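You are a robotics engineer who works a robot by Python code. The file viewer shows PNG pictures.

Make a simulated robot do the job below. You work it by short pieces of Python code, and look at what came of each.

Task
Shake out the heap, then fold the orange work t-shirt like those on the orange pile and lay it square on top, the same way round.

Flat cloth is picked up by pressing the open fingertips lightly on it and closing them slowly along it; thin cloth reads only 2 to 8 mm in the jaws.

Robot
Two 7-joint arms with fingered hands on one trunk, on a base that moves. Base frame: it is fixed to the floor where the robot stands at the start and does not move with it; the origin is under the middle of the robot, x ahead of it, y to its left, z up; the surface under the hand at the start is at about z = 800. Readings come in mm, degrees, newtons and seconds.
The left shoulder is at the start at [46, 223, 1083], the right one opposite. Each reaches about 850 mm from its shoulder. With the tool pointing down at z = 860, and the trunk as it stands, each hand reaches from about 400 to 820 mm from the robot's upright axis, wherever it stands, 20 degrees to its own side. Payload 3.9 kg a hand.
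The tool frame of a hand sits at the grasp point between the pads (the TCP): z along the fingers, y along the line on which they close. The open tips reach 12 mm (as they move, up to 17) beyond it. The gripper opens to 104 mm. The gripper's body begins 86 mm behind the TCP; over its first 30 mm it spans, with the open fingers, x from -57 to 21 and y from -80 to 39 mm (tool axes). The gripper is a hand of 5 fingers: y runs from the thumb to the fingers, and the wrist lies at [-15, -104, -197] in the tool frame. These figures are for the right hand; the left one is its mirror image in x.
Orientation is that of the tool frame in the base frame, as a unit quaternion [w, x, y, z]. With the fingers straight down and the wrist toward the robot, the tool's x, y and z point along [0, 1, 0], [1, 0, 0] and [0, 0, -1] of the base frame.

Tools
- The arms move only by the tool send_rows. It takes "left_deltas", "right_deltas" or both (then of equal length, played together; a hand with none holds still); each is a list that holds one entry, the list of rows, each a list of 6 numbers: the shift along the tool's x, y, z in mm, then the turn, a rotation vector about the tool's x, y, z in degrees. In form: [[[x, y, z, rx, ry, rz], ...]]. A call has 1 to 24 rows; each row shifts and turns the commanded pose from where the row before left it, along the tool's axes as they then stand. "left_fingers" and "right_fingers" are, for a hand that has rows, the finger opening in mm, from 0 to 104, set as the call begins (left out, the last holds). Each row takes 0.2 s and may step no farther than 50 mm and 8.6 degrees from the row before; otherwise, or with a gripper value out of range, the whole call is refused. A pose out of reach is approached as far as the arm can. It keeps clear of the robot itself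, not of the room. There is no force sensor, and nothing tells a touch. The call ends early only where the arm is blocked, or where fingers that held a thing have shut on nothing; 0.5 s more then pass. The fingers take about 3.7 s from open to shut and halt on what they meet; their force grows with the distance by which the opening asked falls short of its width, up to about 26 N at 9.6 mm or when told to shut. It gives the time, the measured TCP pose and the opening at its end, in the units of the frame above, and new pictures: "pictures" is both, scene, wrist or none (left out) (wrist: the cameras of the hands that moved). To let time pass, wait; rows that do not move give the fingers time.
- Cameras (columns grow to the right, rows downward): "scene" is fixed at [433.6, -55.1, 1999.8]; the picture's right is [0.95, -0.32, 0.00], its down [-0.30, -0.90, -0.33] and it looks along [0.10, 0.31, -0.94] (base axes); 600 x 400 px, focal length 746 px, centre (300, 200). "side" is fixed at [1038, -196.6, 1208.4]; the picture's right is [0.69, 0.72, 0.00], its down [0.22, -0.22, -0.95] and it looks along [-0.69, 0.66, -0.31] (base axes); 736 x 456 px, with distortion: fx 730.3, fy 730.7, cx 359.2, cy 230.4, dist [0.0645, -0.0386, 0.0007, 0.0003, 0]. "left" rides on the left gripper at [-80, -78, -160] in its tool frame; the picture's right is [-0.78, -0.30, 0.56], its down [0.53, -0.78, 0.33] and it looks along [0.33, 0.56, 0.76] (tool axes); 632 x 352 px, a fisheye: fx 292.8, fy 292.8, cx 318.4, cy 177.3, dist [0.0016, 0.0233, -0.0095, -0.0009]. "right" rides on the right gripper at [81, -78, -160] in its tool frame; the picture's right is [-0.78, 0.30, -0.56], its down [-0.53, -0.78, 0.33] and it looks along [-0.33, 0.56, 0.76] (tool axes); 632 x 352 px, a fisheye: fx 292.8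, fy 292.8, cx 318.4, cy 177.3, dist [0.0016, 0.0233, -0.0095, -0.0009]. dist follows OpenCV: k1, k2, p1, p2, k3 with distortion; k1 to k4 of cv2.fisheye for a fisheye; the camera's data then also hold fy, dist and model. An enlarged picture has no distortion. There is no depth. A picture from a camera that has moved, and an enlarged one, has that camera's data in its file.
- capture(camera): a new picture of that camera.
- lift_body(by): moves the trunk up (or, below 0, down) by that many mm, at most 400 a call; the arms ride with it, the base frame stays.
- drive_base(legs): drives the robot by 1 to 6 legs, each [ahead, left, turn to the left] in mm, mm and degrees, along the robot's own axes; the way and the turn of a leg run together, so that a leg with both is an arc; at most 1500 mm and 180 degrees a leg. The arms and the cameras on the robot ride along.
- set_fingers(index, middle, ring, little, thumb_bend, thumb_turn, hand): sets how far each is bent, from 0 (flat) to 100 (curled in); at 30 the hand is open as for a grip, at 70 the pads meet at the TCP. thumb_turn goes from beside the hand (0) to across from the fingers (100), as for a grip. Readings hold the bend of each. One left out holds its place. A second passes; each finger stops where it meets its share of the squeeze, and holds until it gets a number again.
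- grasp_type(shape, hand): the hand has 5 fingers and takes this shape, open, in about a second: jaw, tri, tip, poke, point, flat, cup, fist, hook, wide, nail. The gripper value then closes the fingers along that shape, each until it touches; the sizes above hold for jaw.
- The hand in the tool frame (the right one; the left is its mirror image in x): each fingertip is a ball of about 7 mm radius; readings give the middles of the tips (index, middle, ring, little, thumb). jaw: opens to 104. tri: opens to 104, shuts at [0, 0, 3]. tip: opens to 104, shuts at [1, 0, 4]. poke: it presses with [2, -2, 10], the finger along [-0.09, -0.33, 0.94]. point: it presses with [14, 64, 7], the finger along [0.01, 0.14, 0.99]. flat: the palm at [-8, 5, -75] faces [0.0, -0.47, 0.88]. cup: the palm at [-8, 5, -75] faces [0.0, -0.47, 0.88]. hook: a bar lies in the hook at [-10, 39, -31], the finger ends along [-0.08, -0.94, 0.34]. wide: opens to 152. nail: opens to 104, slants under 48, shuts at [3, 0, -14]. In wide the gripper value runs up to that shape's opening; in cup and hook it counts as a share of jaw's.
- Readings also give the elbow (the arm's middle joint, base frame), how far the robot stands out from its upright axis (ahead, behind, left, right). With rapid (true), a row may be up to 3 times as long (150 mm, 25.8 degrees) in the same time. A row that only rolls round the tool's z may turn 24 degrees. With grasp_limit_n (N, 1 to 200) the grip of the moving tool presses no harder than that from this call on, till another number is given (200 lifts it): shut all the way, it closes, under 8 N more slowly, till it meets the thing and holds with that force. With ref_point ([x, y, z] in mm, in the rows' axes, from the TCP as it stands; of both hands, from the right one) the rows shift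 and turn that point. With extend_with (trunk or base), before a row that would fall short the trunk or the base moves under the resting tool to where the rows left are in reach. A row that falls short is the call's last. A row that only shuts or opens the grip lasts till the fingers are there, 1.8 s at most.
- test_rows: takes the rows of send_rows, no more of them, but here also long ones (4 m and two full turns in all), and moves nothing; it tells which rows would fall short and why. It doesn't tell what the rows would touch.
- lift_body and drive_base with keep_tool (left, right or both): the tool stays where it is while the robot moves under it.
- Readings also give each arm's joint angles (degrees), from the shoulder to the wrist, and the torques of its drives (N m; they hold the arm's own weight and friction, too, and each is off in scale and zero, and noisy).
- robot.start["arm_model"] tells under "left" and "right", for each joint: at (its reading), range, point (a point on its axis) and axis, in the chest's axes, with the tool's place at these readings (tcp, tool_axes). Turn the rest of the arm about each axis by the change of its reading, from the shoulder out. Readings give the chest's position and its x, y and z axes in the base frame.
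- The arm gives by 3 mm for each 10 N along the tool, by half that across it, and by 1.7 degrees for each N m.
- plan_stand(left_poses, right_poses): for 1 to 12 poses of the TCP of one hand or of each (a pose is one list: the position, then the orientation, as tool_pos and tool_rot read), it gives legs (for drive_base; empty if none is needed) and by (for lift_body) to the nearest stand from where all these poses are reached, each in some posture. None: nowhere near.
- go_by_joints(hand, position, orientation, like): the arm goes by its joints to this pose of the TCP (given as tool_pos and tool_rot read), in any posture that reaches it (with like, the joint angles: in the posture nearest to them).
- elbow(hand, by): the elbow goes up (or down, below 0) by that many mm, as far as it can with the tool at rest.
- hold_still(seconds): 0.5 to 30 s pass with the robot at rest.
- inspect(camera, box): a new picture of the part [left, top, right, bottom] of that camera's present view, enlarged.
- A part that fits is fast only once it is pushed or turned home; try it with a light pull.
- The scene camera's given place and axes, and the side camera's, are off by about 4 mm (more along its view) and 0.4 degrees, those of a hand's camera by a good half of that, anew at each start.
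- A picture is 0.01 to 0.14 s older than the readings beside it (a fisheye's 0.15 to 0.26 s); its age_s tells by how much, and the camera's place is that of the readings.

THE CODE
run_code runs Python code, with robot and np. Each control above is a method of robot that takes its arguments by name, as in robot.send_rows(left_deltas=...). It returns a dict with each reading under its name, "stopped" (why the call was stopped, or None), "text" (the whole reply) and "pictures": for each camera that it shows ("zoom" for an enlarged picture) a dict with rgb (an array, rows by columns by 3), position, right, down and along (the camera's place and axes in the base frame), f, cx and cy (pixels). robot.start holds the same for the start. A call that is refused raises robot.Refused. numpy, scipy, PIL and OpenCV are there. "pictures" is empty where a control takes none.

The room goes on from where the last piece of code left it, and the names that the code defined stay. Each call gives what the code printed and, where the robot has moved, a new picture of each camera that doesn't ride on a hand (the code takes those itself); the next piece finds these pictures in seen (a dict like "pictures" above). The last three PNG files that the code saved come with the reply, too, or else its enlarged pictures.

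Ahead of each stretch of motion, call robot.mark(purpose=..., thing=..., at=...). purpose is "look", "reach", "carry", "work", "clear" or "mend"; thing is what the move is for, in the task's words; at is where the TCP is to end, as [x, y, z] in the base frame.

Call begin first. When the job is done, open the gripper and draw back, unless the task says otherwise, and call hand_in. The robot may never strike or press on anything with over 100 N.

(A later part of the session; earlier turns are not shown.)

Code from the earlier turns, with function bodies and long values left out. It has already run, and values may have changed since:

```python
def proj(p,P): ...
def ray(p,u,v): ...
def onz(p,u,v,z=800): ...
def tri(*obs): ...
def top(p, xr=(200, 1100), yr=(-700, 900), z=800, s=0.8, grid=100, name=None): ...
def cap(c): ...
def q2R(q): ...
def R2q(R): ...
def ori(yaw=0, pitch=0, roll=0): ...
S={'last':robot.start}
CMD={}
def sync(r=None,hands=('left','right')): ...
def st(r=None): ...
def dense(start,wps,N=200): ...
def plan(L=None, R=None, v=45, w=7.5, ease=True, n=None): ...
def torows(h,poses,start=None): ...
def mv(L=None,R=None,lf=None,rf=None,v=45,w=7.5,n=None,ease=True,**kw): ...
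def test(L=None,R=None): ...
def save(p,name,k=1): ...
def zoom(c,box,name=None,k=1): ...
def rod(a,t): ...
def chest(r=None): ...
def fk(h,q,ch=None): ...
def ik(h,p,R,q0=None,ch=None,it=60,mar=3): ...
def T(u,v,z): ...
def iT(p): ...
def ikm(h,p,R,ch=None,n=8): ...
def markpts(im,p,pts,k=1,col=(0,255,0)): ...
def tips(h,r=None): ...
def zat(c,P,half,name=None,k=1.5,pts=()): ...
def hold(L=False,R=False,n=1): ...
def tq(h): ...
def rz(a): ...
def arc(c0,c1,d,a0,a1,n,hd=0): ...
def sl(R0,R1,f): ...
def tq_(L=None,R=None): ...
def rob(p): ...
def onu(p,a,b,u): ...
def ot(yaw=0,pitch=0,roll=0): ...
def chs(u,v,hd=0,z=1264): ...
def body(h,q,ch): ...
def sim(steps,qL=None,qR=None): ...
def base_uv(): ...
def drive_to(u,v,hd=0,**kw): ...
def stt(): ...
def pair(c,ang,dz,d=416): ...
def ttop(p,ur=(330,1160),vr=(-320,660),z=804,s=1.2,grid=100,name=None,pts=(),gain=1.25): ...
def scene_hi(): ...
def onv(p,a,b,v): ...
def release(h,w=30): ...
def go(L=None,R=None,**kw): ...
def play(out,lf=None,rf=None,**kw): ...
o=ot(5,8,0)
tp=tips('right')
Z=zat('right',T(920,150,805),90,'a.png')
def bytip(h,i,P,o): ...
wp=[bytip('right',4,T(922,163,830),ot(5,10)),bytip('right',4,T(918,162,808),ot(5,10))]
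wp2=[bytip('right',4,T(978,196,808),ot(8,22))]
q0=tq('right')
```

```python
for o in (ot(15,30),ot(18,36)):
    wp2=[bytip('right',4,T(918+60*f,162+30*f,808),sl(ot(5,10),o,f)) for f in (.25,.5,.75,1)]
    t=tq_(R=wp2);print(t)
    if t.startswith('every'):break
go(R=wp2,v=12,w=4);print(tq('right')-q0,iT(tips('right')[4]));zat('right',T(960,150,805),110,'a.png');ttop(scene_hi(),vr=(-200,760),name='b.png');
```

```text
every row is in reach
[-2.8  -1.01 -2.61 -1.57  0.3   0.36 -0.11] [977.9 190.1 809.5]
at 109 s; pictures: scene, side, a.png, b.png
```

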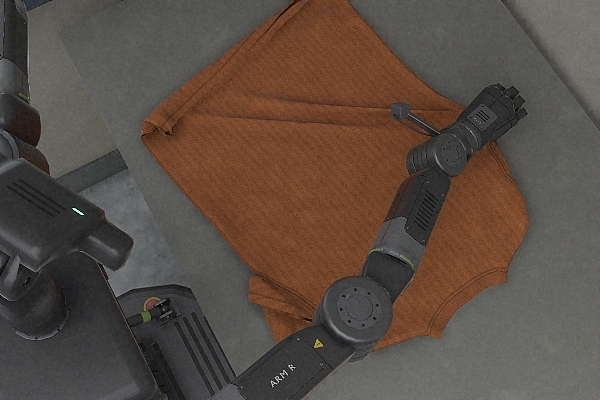

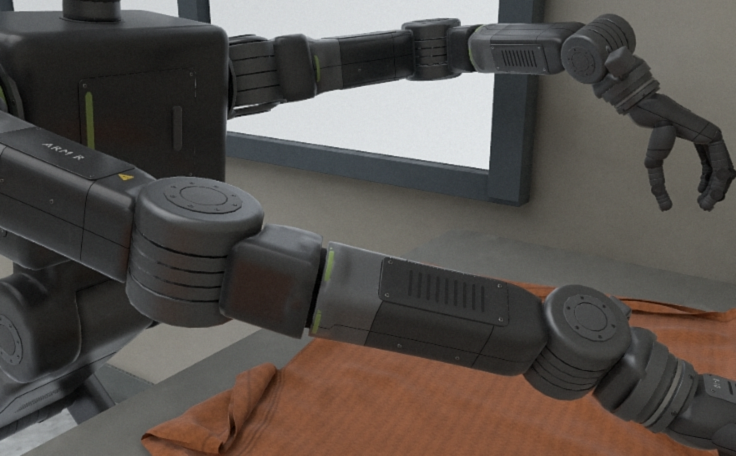

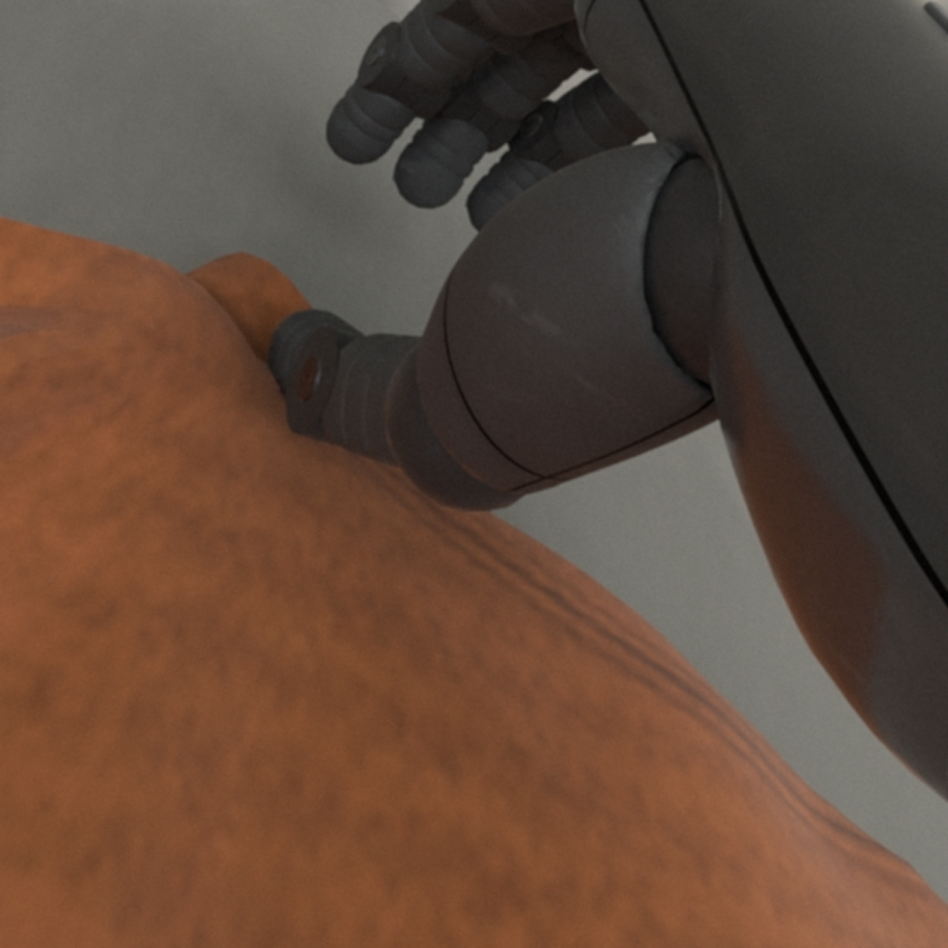

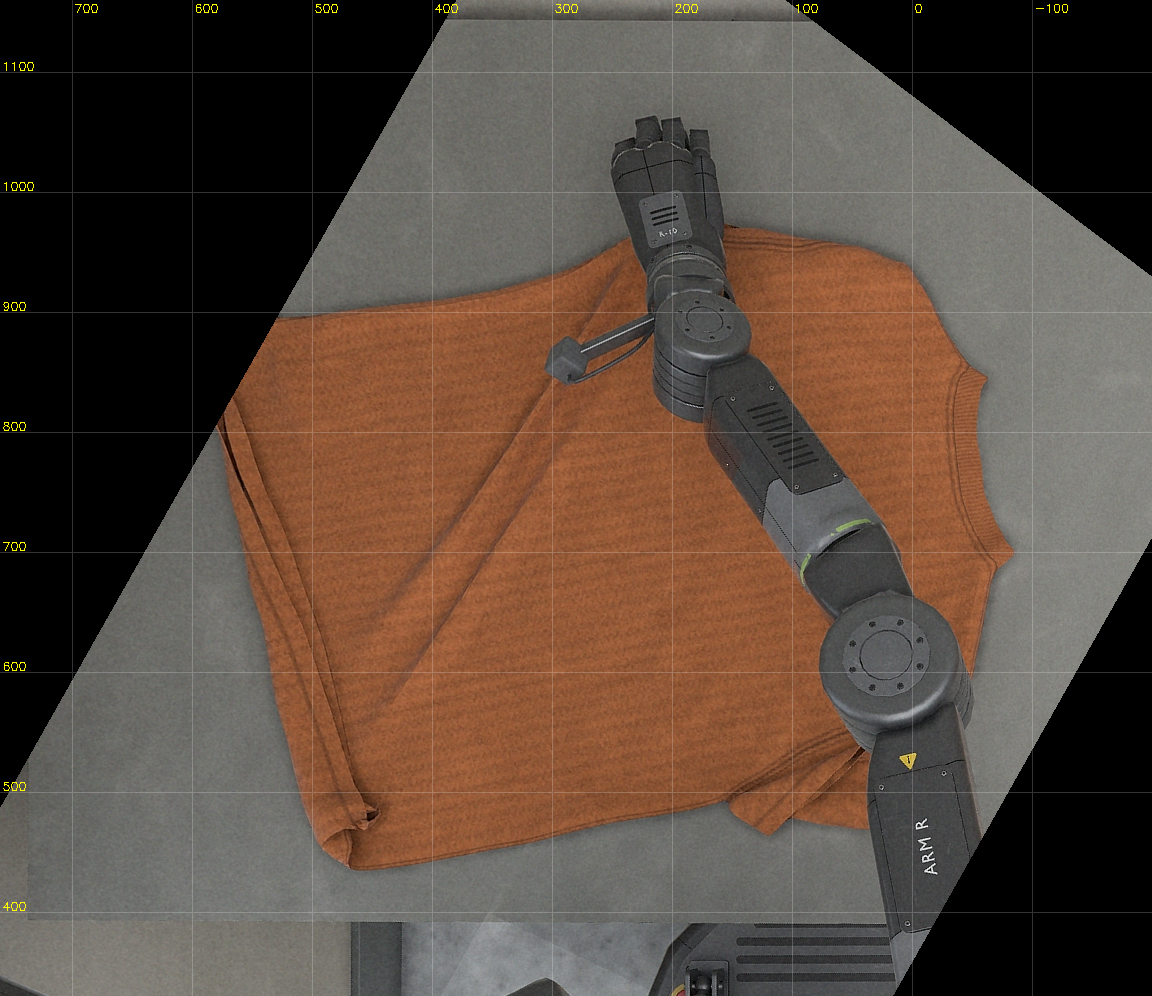

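```python
robot.mark(purpose='clear',thing='t-shirt: far sleeve',at=T(800,-60,960).round().tolist())
p=iT(CMD['right'][0])
go(R=[(T(p[0]-8,p[1]-3,880),None),(T(780,-60,960),ot(5,12))],L=[(CMD['left'][0],None),(T(760,500,950),ot(10,5,0))],v=[25,45]);stt()
ttop([cap('right')]+scene_hi(),vr=(-200,760),name='a.png');zat('right',T(960,120,805),110,'b.png');zat('scene',T(470,470,810),40,'c.png',k=1.8)
```

```text
t 111.5 None base [210.6 141.5   0.4] chest z 1098.1
  left [760.2 499.6 950. ] w 31.7 elb [ 383.  659. 1126.] q [111, 69, -100, 106, 63, -64, 54] err [ 0.3 -0.3  0. ]
  right [779.9 -61.9 959.6] w 31.0 elb [ 462. -336. 1115.] q [102, 53, -90, 112, -127, 65, -118] err [ 0.3 -1.8 -0.4]
at 112 s; pictures: scene, side, a.png, b.png, c.png
```

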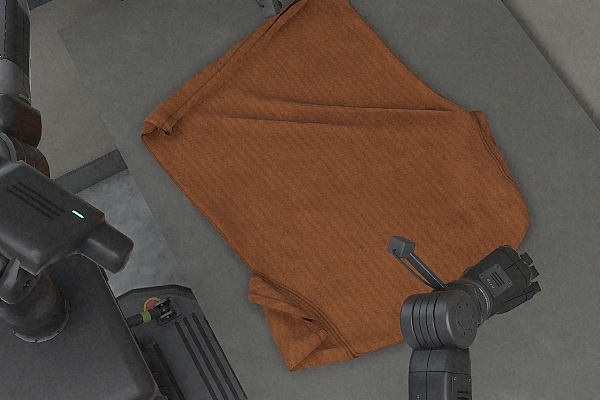

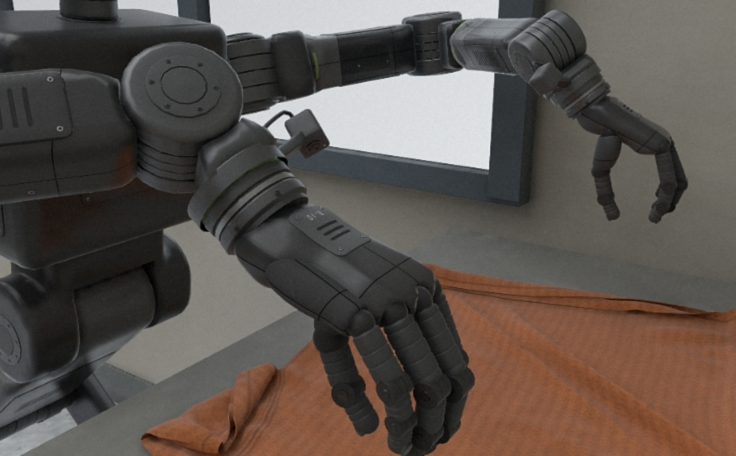

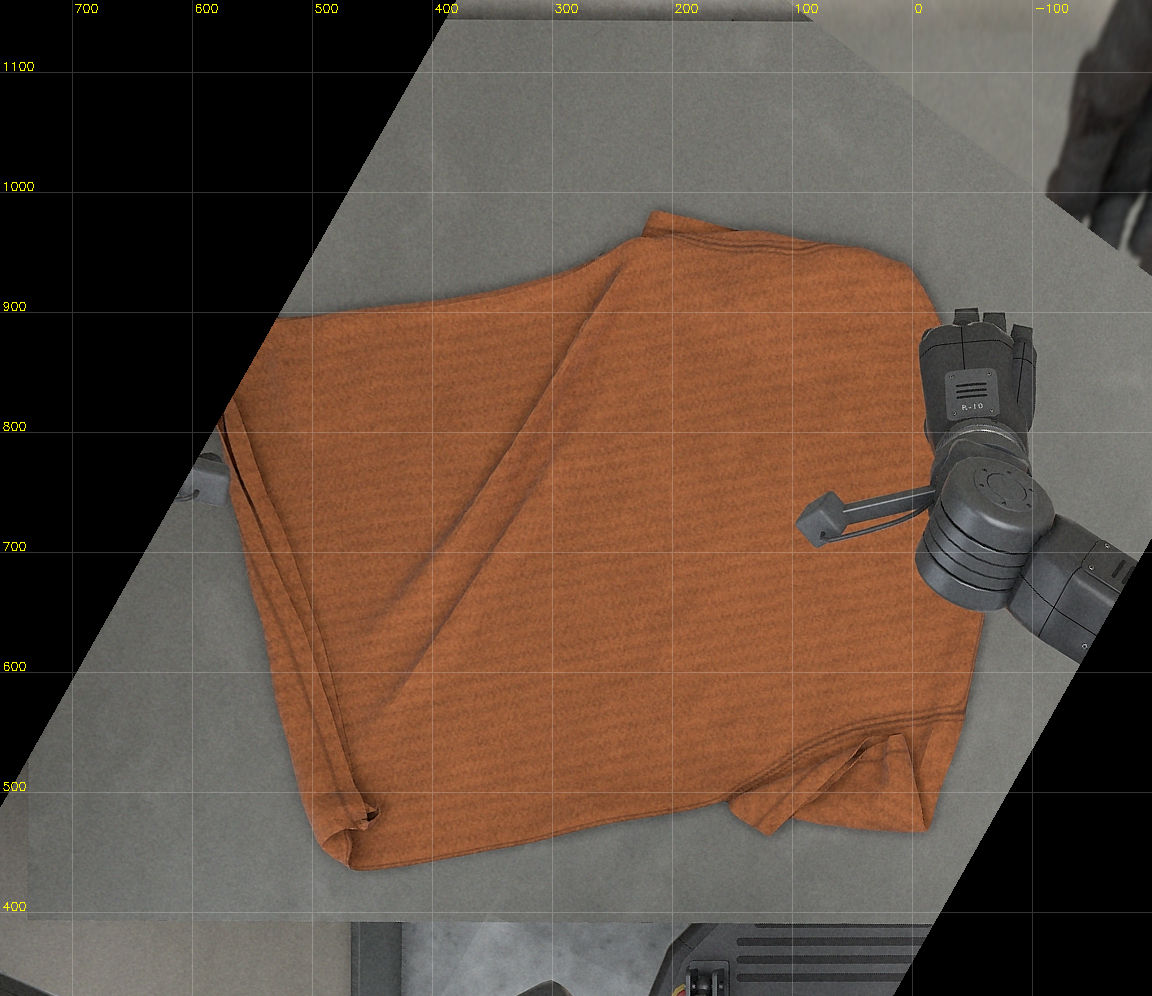

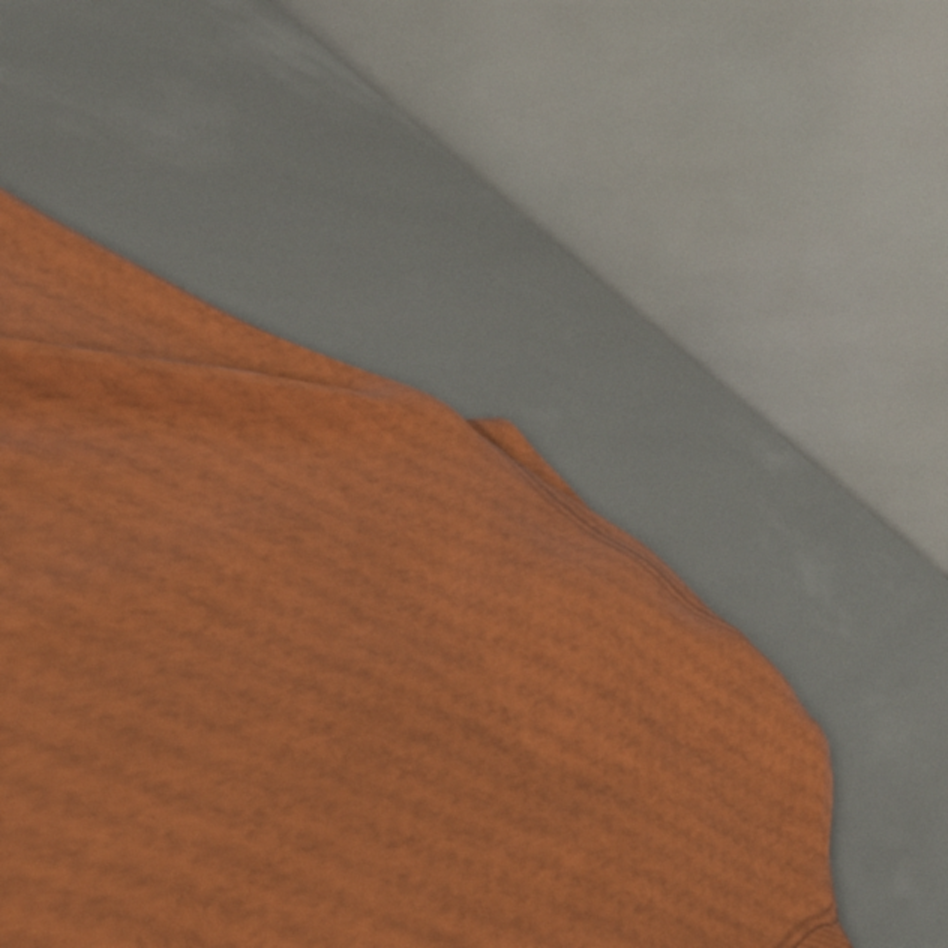

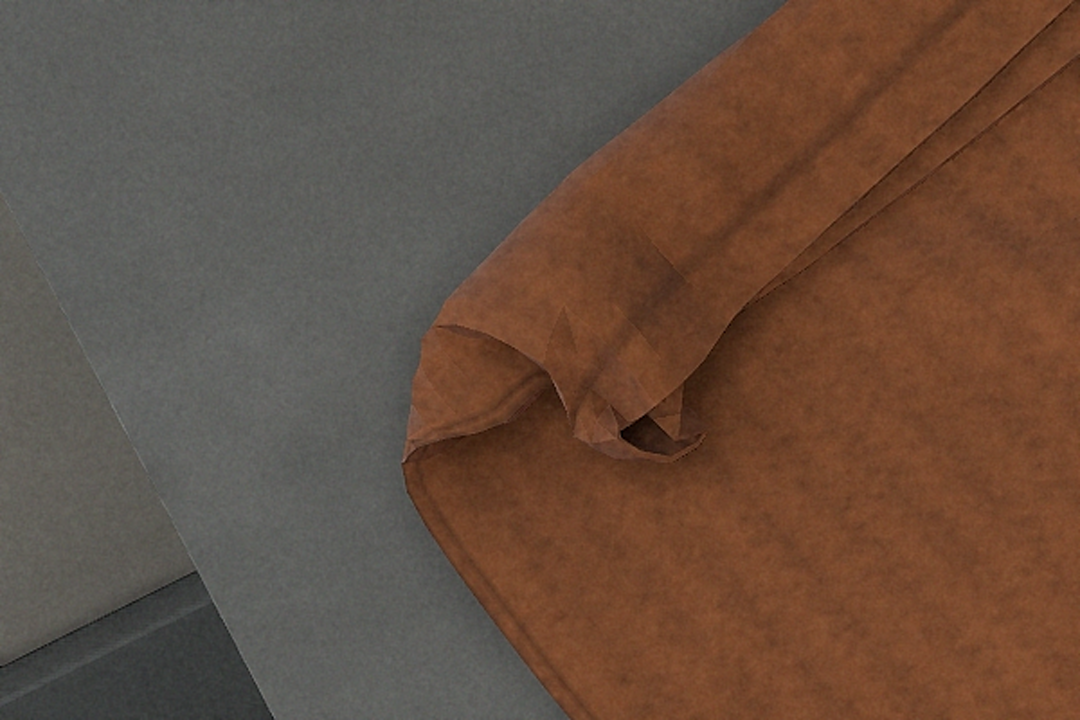

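```python
robot.mark(purpose='reach',thing='t-shirt: near hem corner and near sleeve',at=T(470,450,880).round().tolist())
drive_to(10,150);stt()
L=[(T(472,450,890),ot(0,2,10))];Rr=[(T(535,10,890),ot(10,2,0))]
sim([(chest(),L[0],Rr[0]),(chest(),(T(405,545,840),ot(10,10,-45)),(T(250,0,860),ot(10,0)))])
print(tq_(L=L+[(T(472,450,820),None),(T(405,545,840),ot(10,10,-45))],R=Rr+[(T(535,10,820),None),(T(250,0,860),ot(10,0))]))
```

```text
base [8.200e+00 1.481e+02 1.000e-01] None 113.8
t 113.8 None base [8.200e+00 1.481e+02 1.000e-01] chest z 1098.1
  left [564.6 506.9 950. ] w 31.7 elb [ 188.  667. 1126.] q [111, 69, -100, 106, 63, -64, 54] err [0. 0. 0.]
  right [580.4 -54.9 958.8] w 31.0 elb [ 261. -328. 1115.] q [102, 53, -90, 112, -127, 66, -118] err [0. 0. 0.]
L [108, 71, -105, 128, 51, -72, 61] 0 R [98, 45, -93, 114, -125, 68, -114] 0 gap 233 maxv 732
L [111, 110, -128, 115, 124, -16, -2] 0 R [121, 33, -119, 141, -106, 73, -82] 97 gap 256 maxv 741
right hand would fall short: row 3 (row 3: joint 4 at its end (1 is at the shoulder); short by 131.0 mm and 1.0 degrees; the last pose is in reach wit
at 114 s; pictures: scene, side
```

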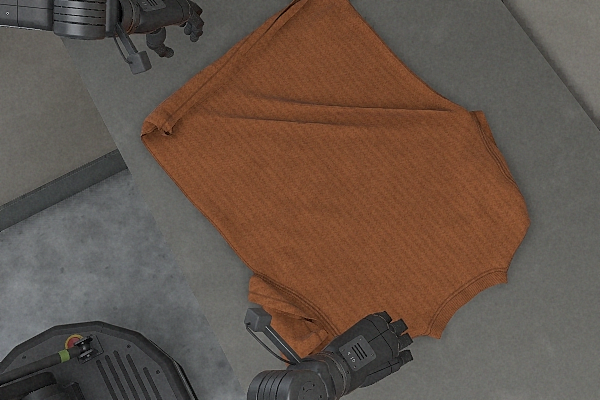

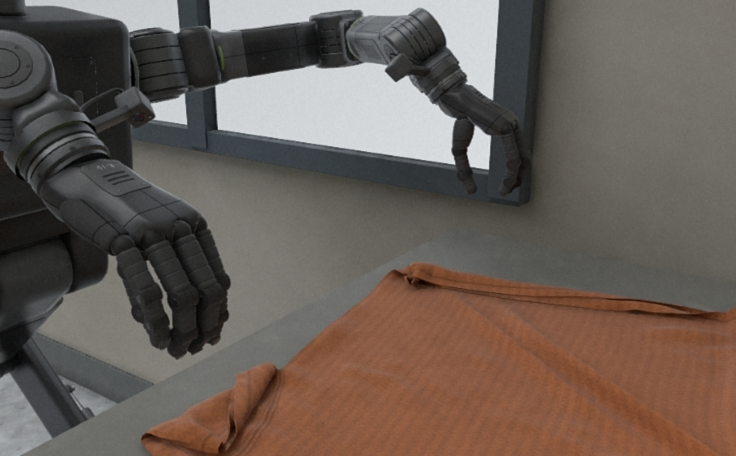

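```python
drive_to(-115,135,keep_tool='both');stt()
L=[(T(472,450,880),ot(0,2,10))];Rr=[(T(535,10,880),ot(10,2,0))]
print(tq_(L=L+[(T(472,450,820),None),(T(405,545,840),ot(10,10,-45))],R=Rr+[(T(535,10,820),None),(T(250,0,860),ot(10,0))]))
go(L=L,R=Rr,v=30);stt()
ZL=zat('left',T(470,455,815),70,'a.png');ZR=zat('right',T(530,20,815),90,'b.png');ZS=zoom('side',[340,235,460,315],'c.png',1.5)
```

```text
base [-112.   140.2   -0.2] None 117.1
t 117.1 None base [-112.   140.2   -0.2] chest z 1098.8
  left [565.2 507.6 949.9] w 31.7 elb [ 153.  597. 1132.] q [107, 51, -99, 73, 71, -56, 39] err [0. 0. 0.]
  right [581.4 -53.6 958.5] w 31.0 elb [ 201. -270. 1114.] q [100, 37, -90, 80, -122, 56, -132] err [0. 0. 0.]
right hand would fall short: row 3 (row 3: joint 4 at its end (1 is at the shoulder); short by 6.0 mm and 0.0 degrees; the last pose is in reach with 
t 118.7 None base [-112.   140.2   -0.2] chest z 1099.8
  left [471.8 450.3 880. ] w 31.7 elb [ 126.  620. 1118.] q [104, 57, -104, 100, 56, -62, 52] err [-0.3  0.2  0. ]
  right [534.5  10.7 880.8] w 31.0 elb [ 216. -244. 1090.] q [95, 32, -92, 82, -119, 59, -131] err [-0.7  0.6  0.8]
at 119 s; pictures: scene, side, a.png, b.png, c.png
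```

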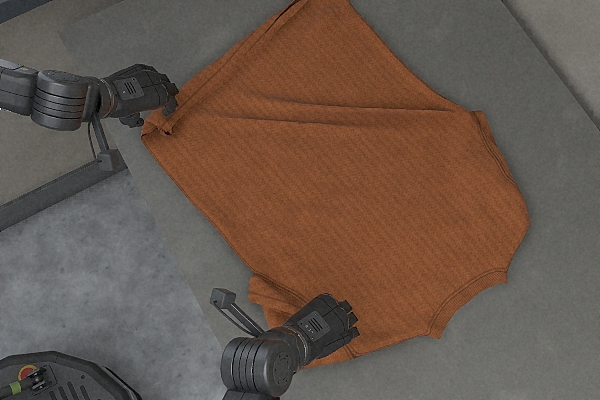

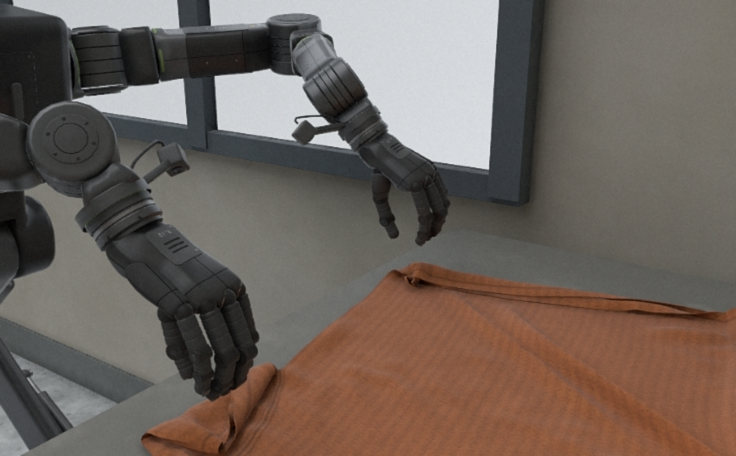

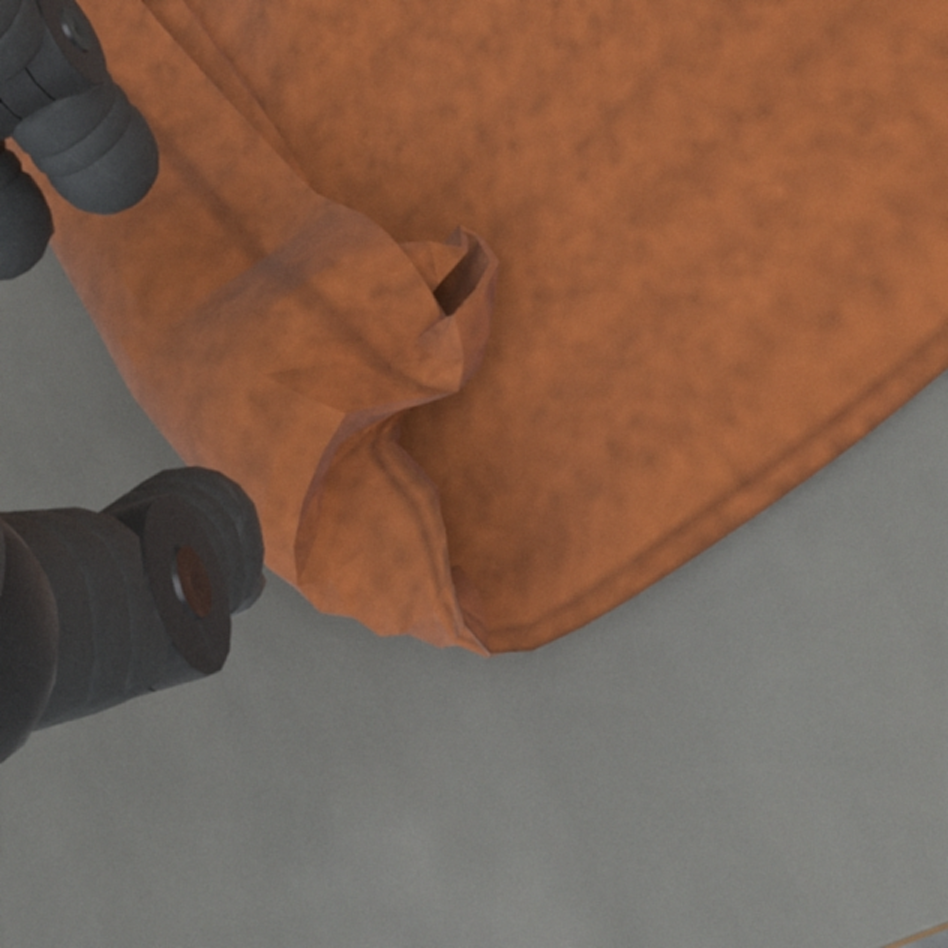

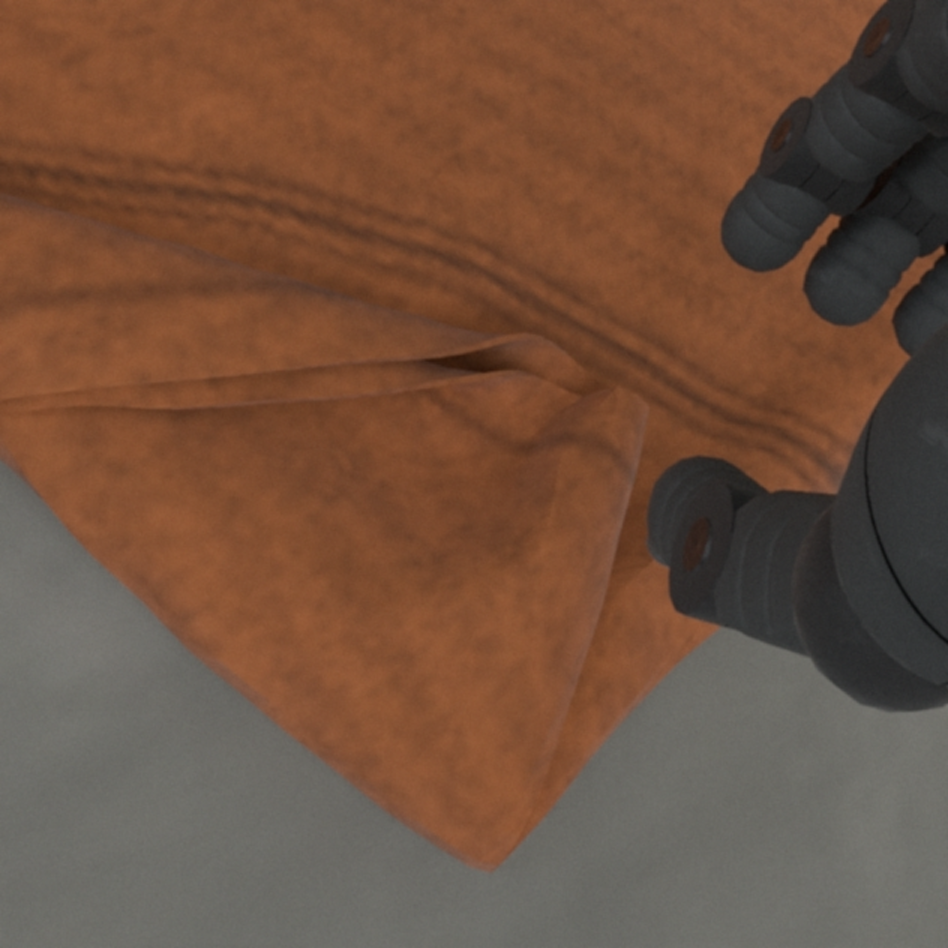

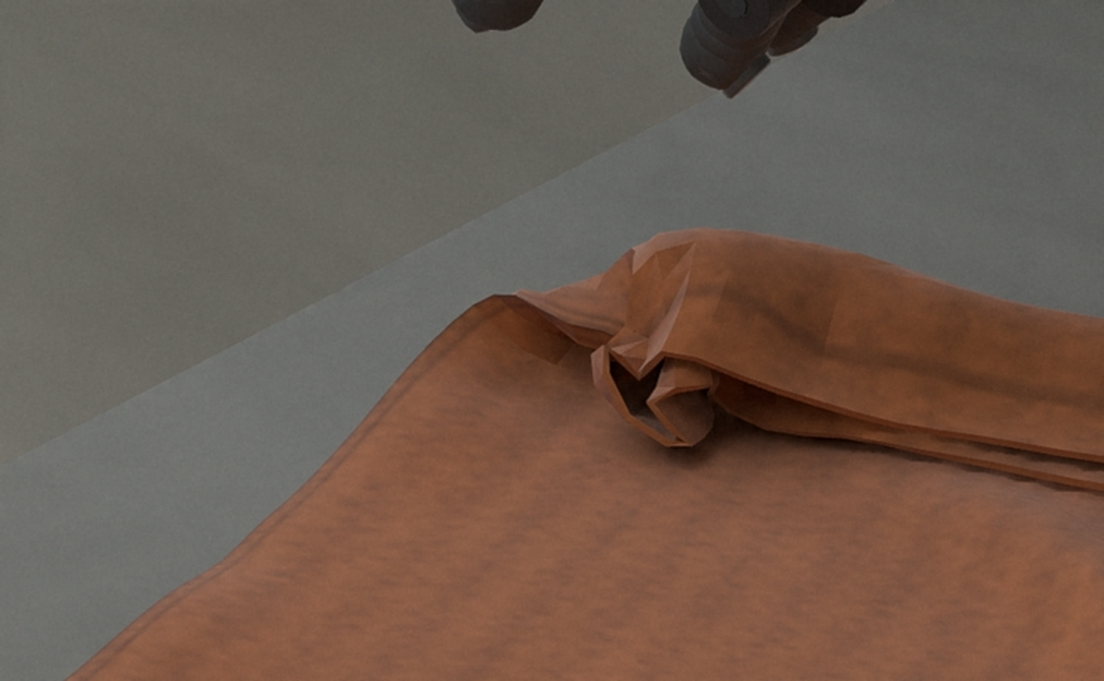

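```python
for a,b in [((465,230),(680,445)),((460,385),(600,350)),((400,245),(715,385)),((345,410),(690,245))]:
    X=tri((ZL,a[0]/1.5,a[1]/1.5),(ZS,b[0]/1.5,b[1]/1.5));print(iT(X[0]),X[1])
ZS2=zoom('side',[130,356,290,456],'c.png',1.5)
for z in (810,820):print(z,[iT(onz(ZR,a/1.5,b/1.5,z)) for a,b in [(645,405),(615,388),(520,372),(520,335),(492,870)]])
ttop(ZR,ur=(450,600),vr=(-60,130),z=815,s=5,grid=20,name='a.png');
```

```text
[494.1 439.3 810.5] [0.2, 0.2]
[472.4 447.  819.3] [1.0, 1.0]
[495.1 446.8 818.2] [1.0, 1.0]
[476.7 461.9 831.6] [5.4, 5.4]
810 [array([5.488e+02, 8.000e-01, 8.100e+02]), array([547.6,   7.9, 810. ]), array([537.8,  25.5, 810. ]), array([543.6,  29.6, 810. ]), array([468.2, -18.2, 810. ])]
820 [array([544.,   4., 820.]), array([542.8,  10.8, 820. ]), array([533.5,  27.6, 820. ]), array([539. ,  31.6, 820. ]), array([466.9, -14.2, 820. ])]
at 119 s; pictures: c.png, a.png
```

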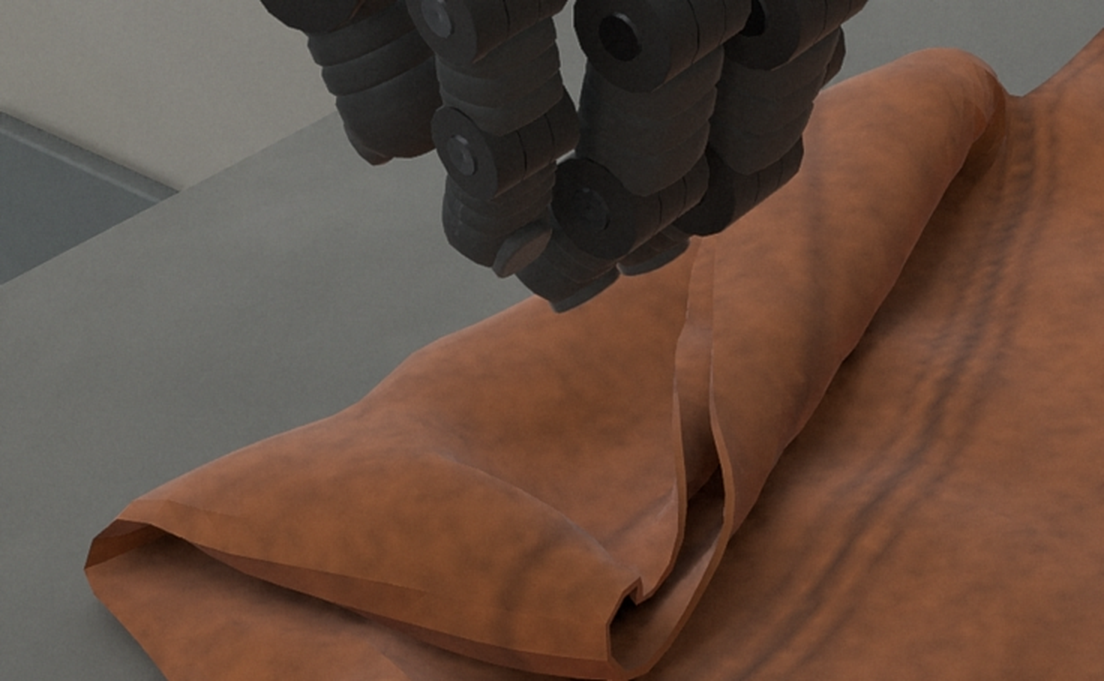

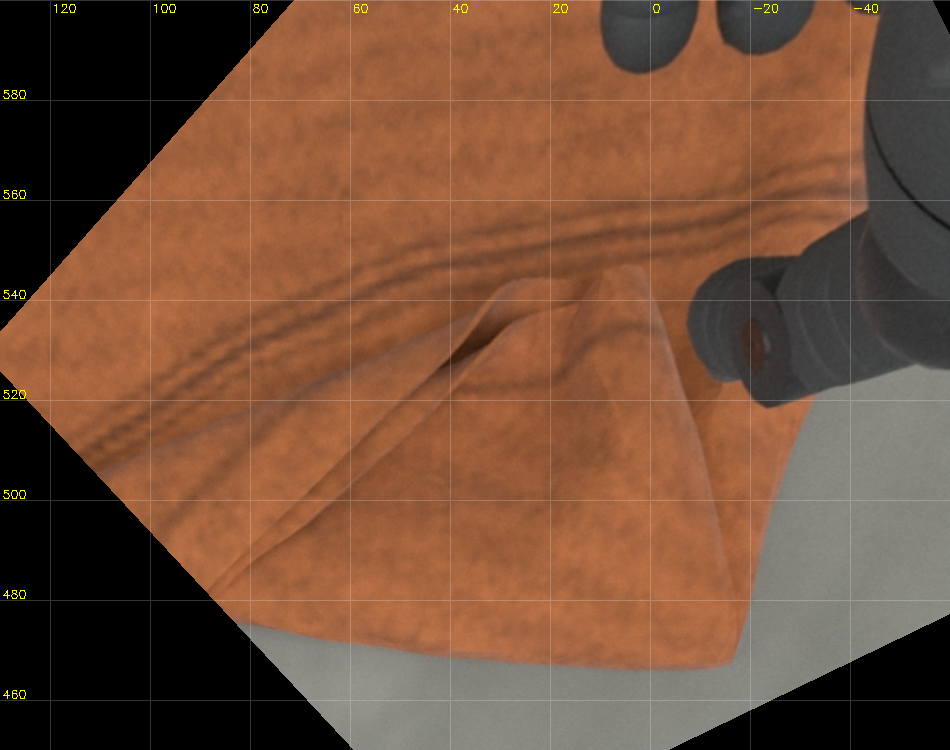

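```python
X=tri((ZR,615/1.5,388/1.5),(ZS2,636/1.5,580/1.5));print(iT(X[0]),X[1])
oL=ot(0,0,20)
for oR in (ot(85,0,-15),ot(75,0,-15),ot(60,0,-10)):
    L=[(T(482,440,850),oL),(T(482,446,820),None)];Rr=[(T(530,7,850),oR),(T(530,7,819.5),None)]
    t=tq_(L=L,R=Rr+[(T(430,10,930),ot(50,0)),(T(270,0,860),ot(20,0))]);print(t)
    if t.startswith('every'):break
robot.mark(purpose='reach',thing='t-shirt: near hem corner and near sleeve',at=L[-1][0].round().tolist())
go(L=L,R=Rr,v=[30,15],lf=30,rf=24);stt()
ZL=zat('left',T(480,450,815),70,'a.png');ZR=zat('right',T(530,7,815),70,'b.png');ZS=zoom('side',[130,356,290,456],'c.png',1.5)
```

```text
[545.   10.4 816.4] [0.8, 0.8]
Traceback (most recent call last):
  File "code57", line 6, in <module>
    t=tq_(L=L,R=Rr+[(T(430,10,930),ot(50,0)),(T(270,0,860),ot(20,0))]);print(t)
  File "code27", line 4, in tq_
    with contextlib.redirect_stdout(io.StringIO()): t=test(L,R)
                                                      ~~~~^^^^^
  File "code3", line 70, in test
    t=robot.test_rows(**a)['text'];print(t);return t
      ~~~~~~~~~~~~~~~^^^^^
Refused: give rows for one hand, or as many for the one as for the other
at 119 s; pictures: none, as the robot has not moved
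```

```python
for oR in (ot(85,0,-15),ot(75,0,-15),ot(60,0,-10)):
    L=[(T(482,440,850),oL),(T(482,446,820),None)];Rr=[(T(528,6,850),oR),(T(528,6,818.5),None)]
    t=tq_(R=Rr+[(T(430,10,930),ot(50,0)),(T(270,0,860),ot(20,0))]);print(t)
    if t.startswith('every'):break
robot.mark(purpose='reach',thing='t-shirt: near hem corner and near sleeve',at=L[-1][0].round().tolist())
go(L=L,R=Rr,v=[30,15],lf=30,rf=24);stt()
ZL=zat('left',T(480,450,815),70,'a.png');ZR=zat('right',T(530,7,815),70,'b.png');ZS=zoom('side',[130,356,290,456],'c.png',1.5)
```

```text
right hand would fall short: row 1, 2, 3 (row 1: joint 7 at its end (1 is at the shoulder); short by 18.0 mm and 45.0 degrees; another posture of the 
right hand would fall short: row 1, 2, 3 (row 1: joint 7 at its end (1 is at the shoulder); short by 16.0 mm and 34.0 degrees; another posture of the 
right hand would fall short: row 1, 2, 3 (row 1: joint 7 at its end (1 is at the shoulder); short by 12.0 mm and 20.0 degrees; another posture of the 
NOT MOVED right hand would fall short: row 1, 2 (row 1: joint 7 at its end (1 is at the shoulder); short by 12.0 mm and 20.0 degrees; another posture of the arm
Traceback (most recent call last):
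  File "code58", line 7, in <module>
    go(L=L,R=Rr,v=[30,15],lf=30,rf=24);stt()
    ~~^^^^^^^^^^^^^^^^^^^^^^^^^^^^^^^^
  File "code48", line 7, in go
    if not t.startswith('every'): print('NOT MOVED',t);raise RuntimeError(t)
                                                       ^^^^^^^^^^^^^^^^^^^^^
RuntimeError: right hand would fall short: row 1, 2 (row 1: joint 7 at its end (1 is at the shoulder); short by 12.0 mm and 20.0 degrees; another posture of the arm
at 119 s; pictures: scene, side
```

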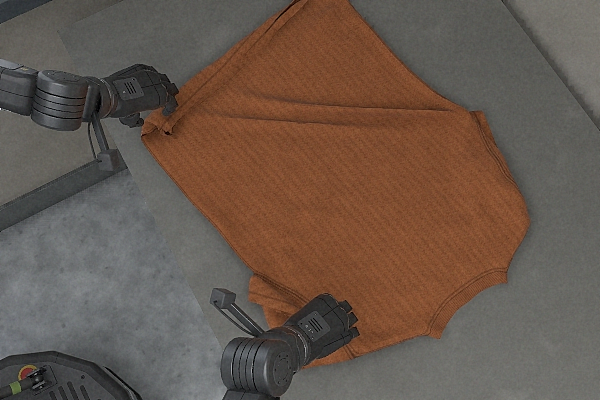

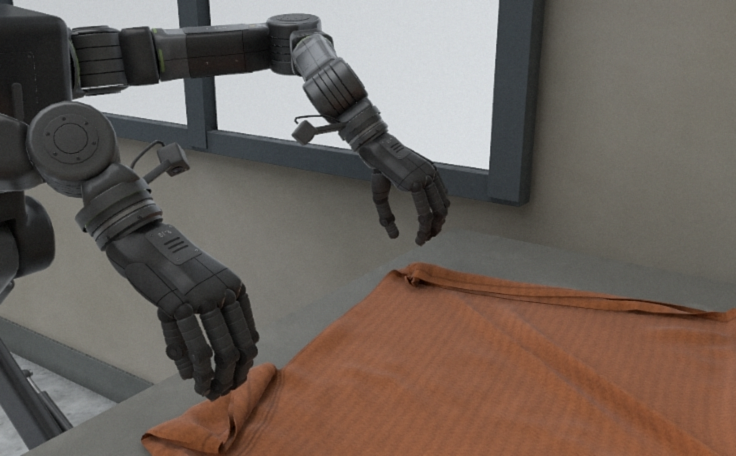

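```python
for oR in (ot(-70,0,0),ot(-55,0,0),ot(-40,0,0)):
    L=[(T(482,440,850),oL),(T(482,446,820),None)];Rr=[(T(530,6,850),oR),(T(530,6,818.5),None)]
    t=tq_(R=Rr+[(T(430,10,930),ot(-30,0)),(T(280,0,860),ot(-10,0))]);print(t)
    if t.startswith('every'):break
go(L=L,R=Rr,v=[30,15],w=8,lf=30,rf=24);stt()
ZL=zat('left',T(480,450,815),70,'a.png');ZR=zat('right',T(530,7,815),70,'b.png');ZS=zoom('side',[130,356,290,456],'c.png',1.5)
```

```text
every row is in reach
t 121.9 None base [-112.   140.2   -0.2] chest z 1099.8
  left [481.4 446.3 820.5] w 30.2 elb [ 162.  590. 1102.] q [99, 49, -109, 96, 46, -65, 57] err [-0.6  0.2  0.5]
  right [529.7   6.7 819.3] w 22.3 elb [ 254. -102. 1058.] q [90, 6, -93, 51, -126, 99, -65] err [-0.4  0.7  0.8]
at 122 s; pictures: scene, side, a.png, b.png, c.png
```

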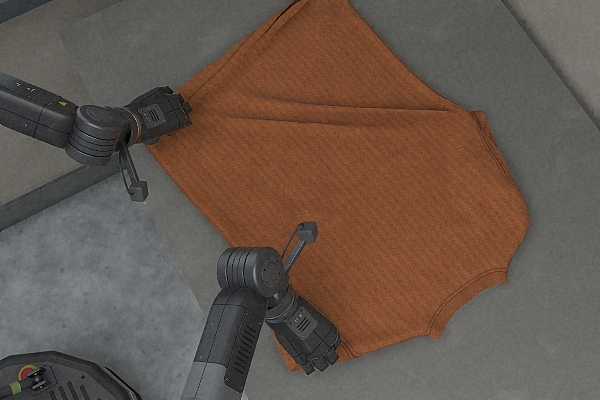

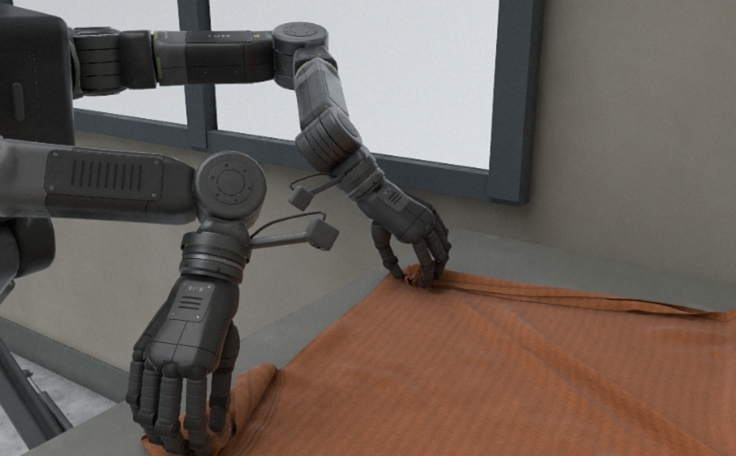

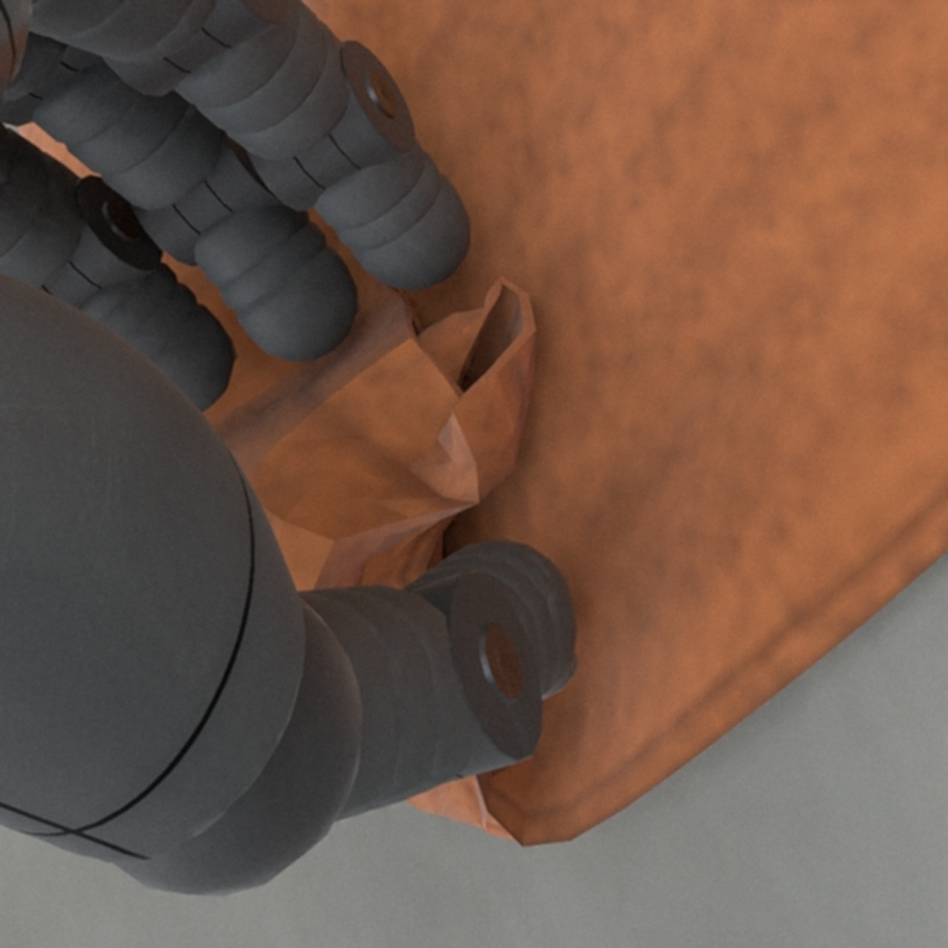

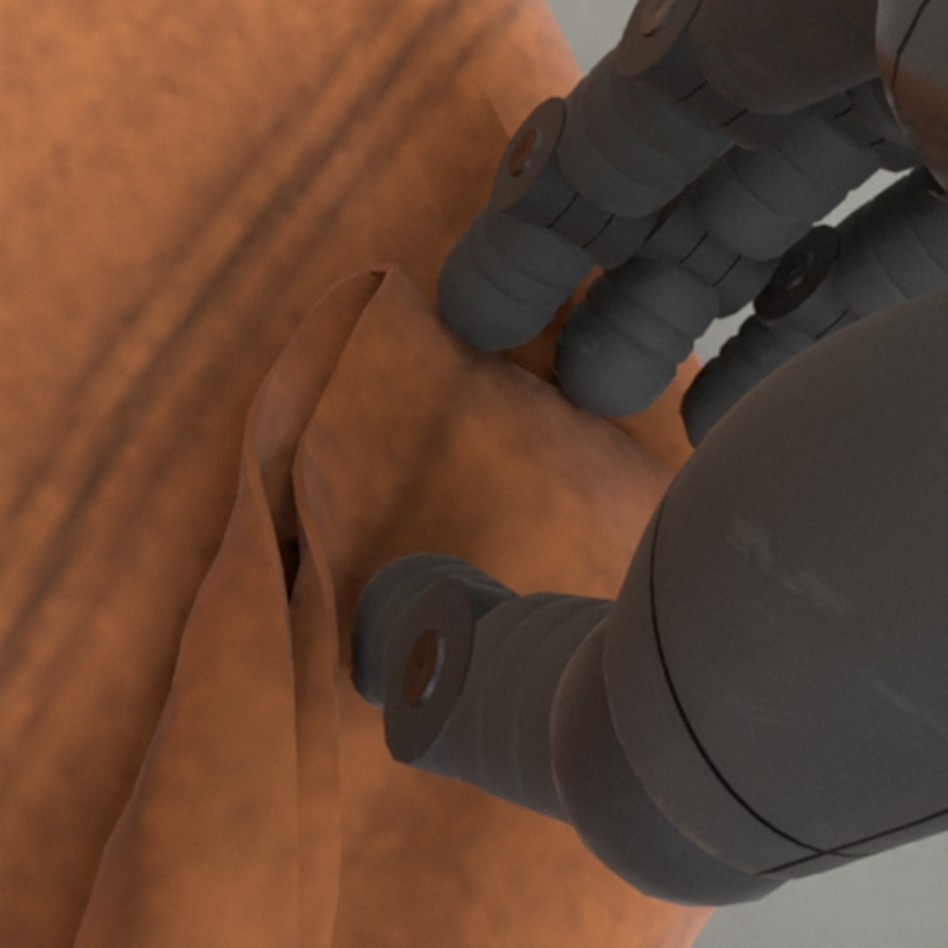

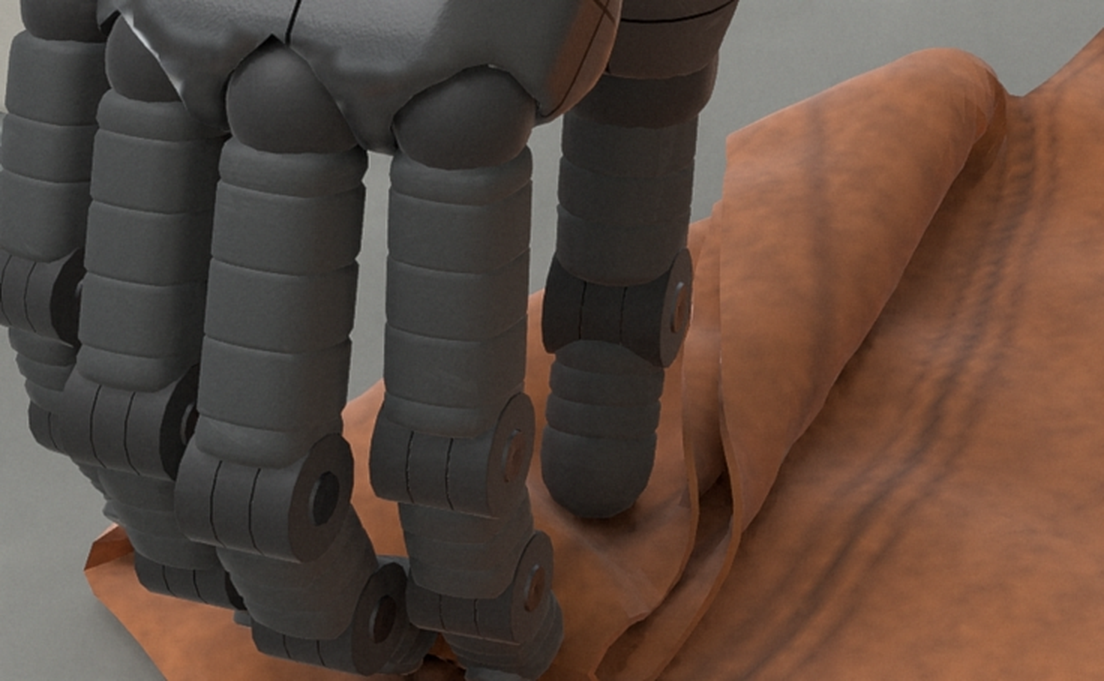

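```python
mv(L=[(T(482,449,819),None)],R=[(T(530,6,817),None)],n=1)
play(hold(L=True,R=True,n=1),lf=0,rf=0)
robot.mark(purpose='work',thing='t-shirt: spread near sleeve and hem corner',at=T(425,520,860).round().tolist())
go(L=[(T(470,462,860),ot(0,0,5)),(T(445,495,875),ot(5,3,-20))],R=[(T(510,8,860),ot(-62,0)),(T(440,5,905),ot(-45,0))],v=22);stt()
ZL=zat('left',CMD['left'][0],100,'a.png');ZR=zat('right',CMD['right'][0],120,'b.png');ZS=zoom('side',[330,200,470,310],'c.png',1.5)
```

```text
t 126.8 None base [-112.   140.2   -0.2] chest z 1098.7
  left [444.5 495.  874.9] w 0.0 elb [  40.  668. 1093.] q [97, 74, -98, 98, 82, -38, 40] err [-0.5 -0.1 -0.1]
  right [439.1   5.3 905. ] w 0.0 elb [ 232. -211. 1115.] q [100, 25, -94, 96, -120, 103, -68] err [-1.   0.1  0. ]
at 128 s; pictures: scene, side, a.png, b.png, c.png
```

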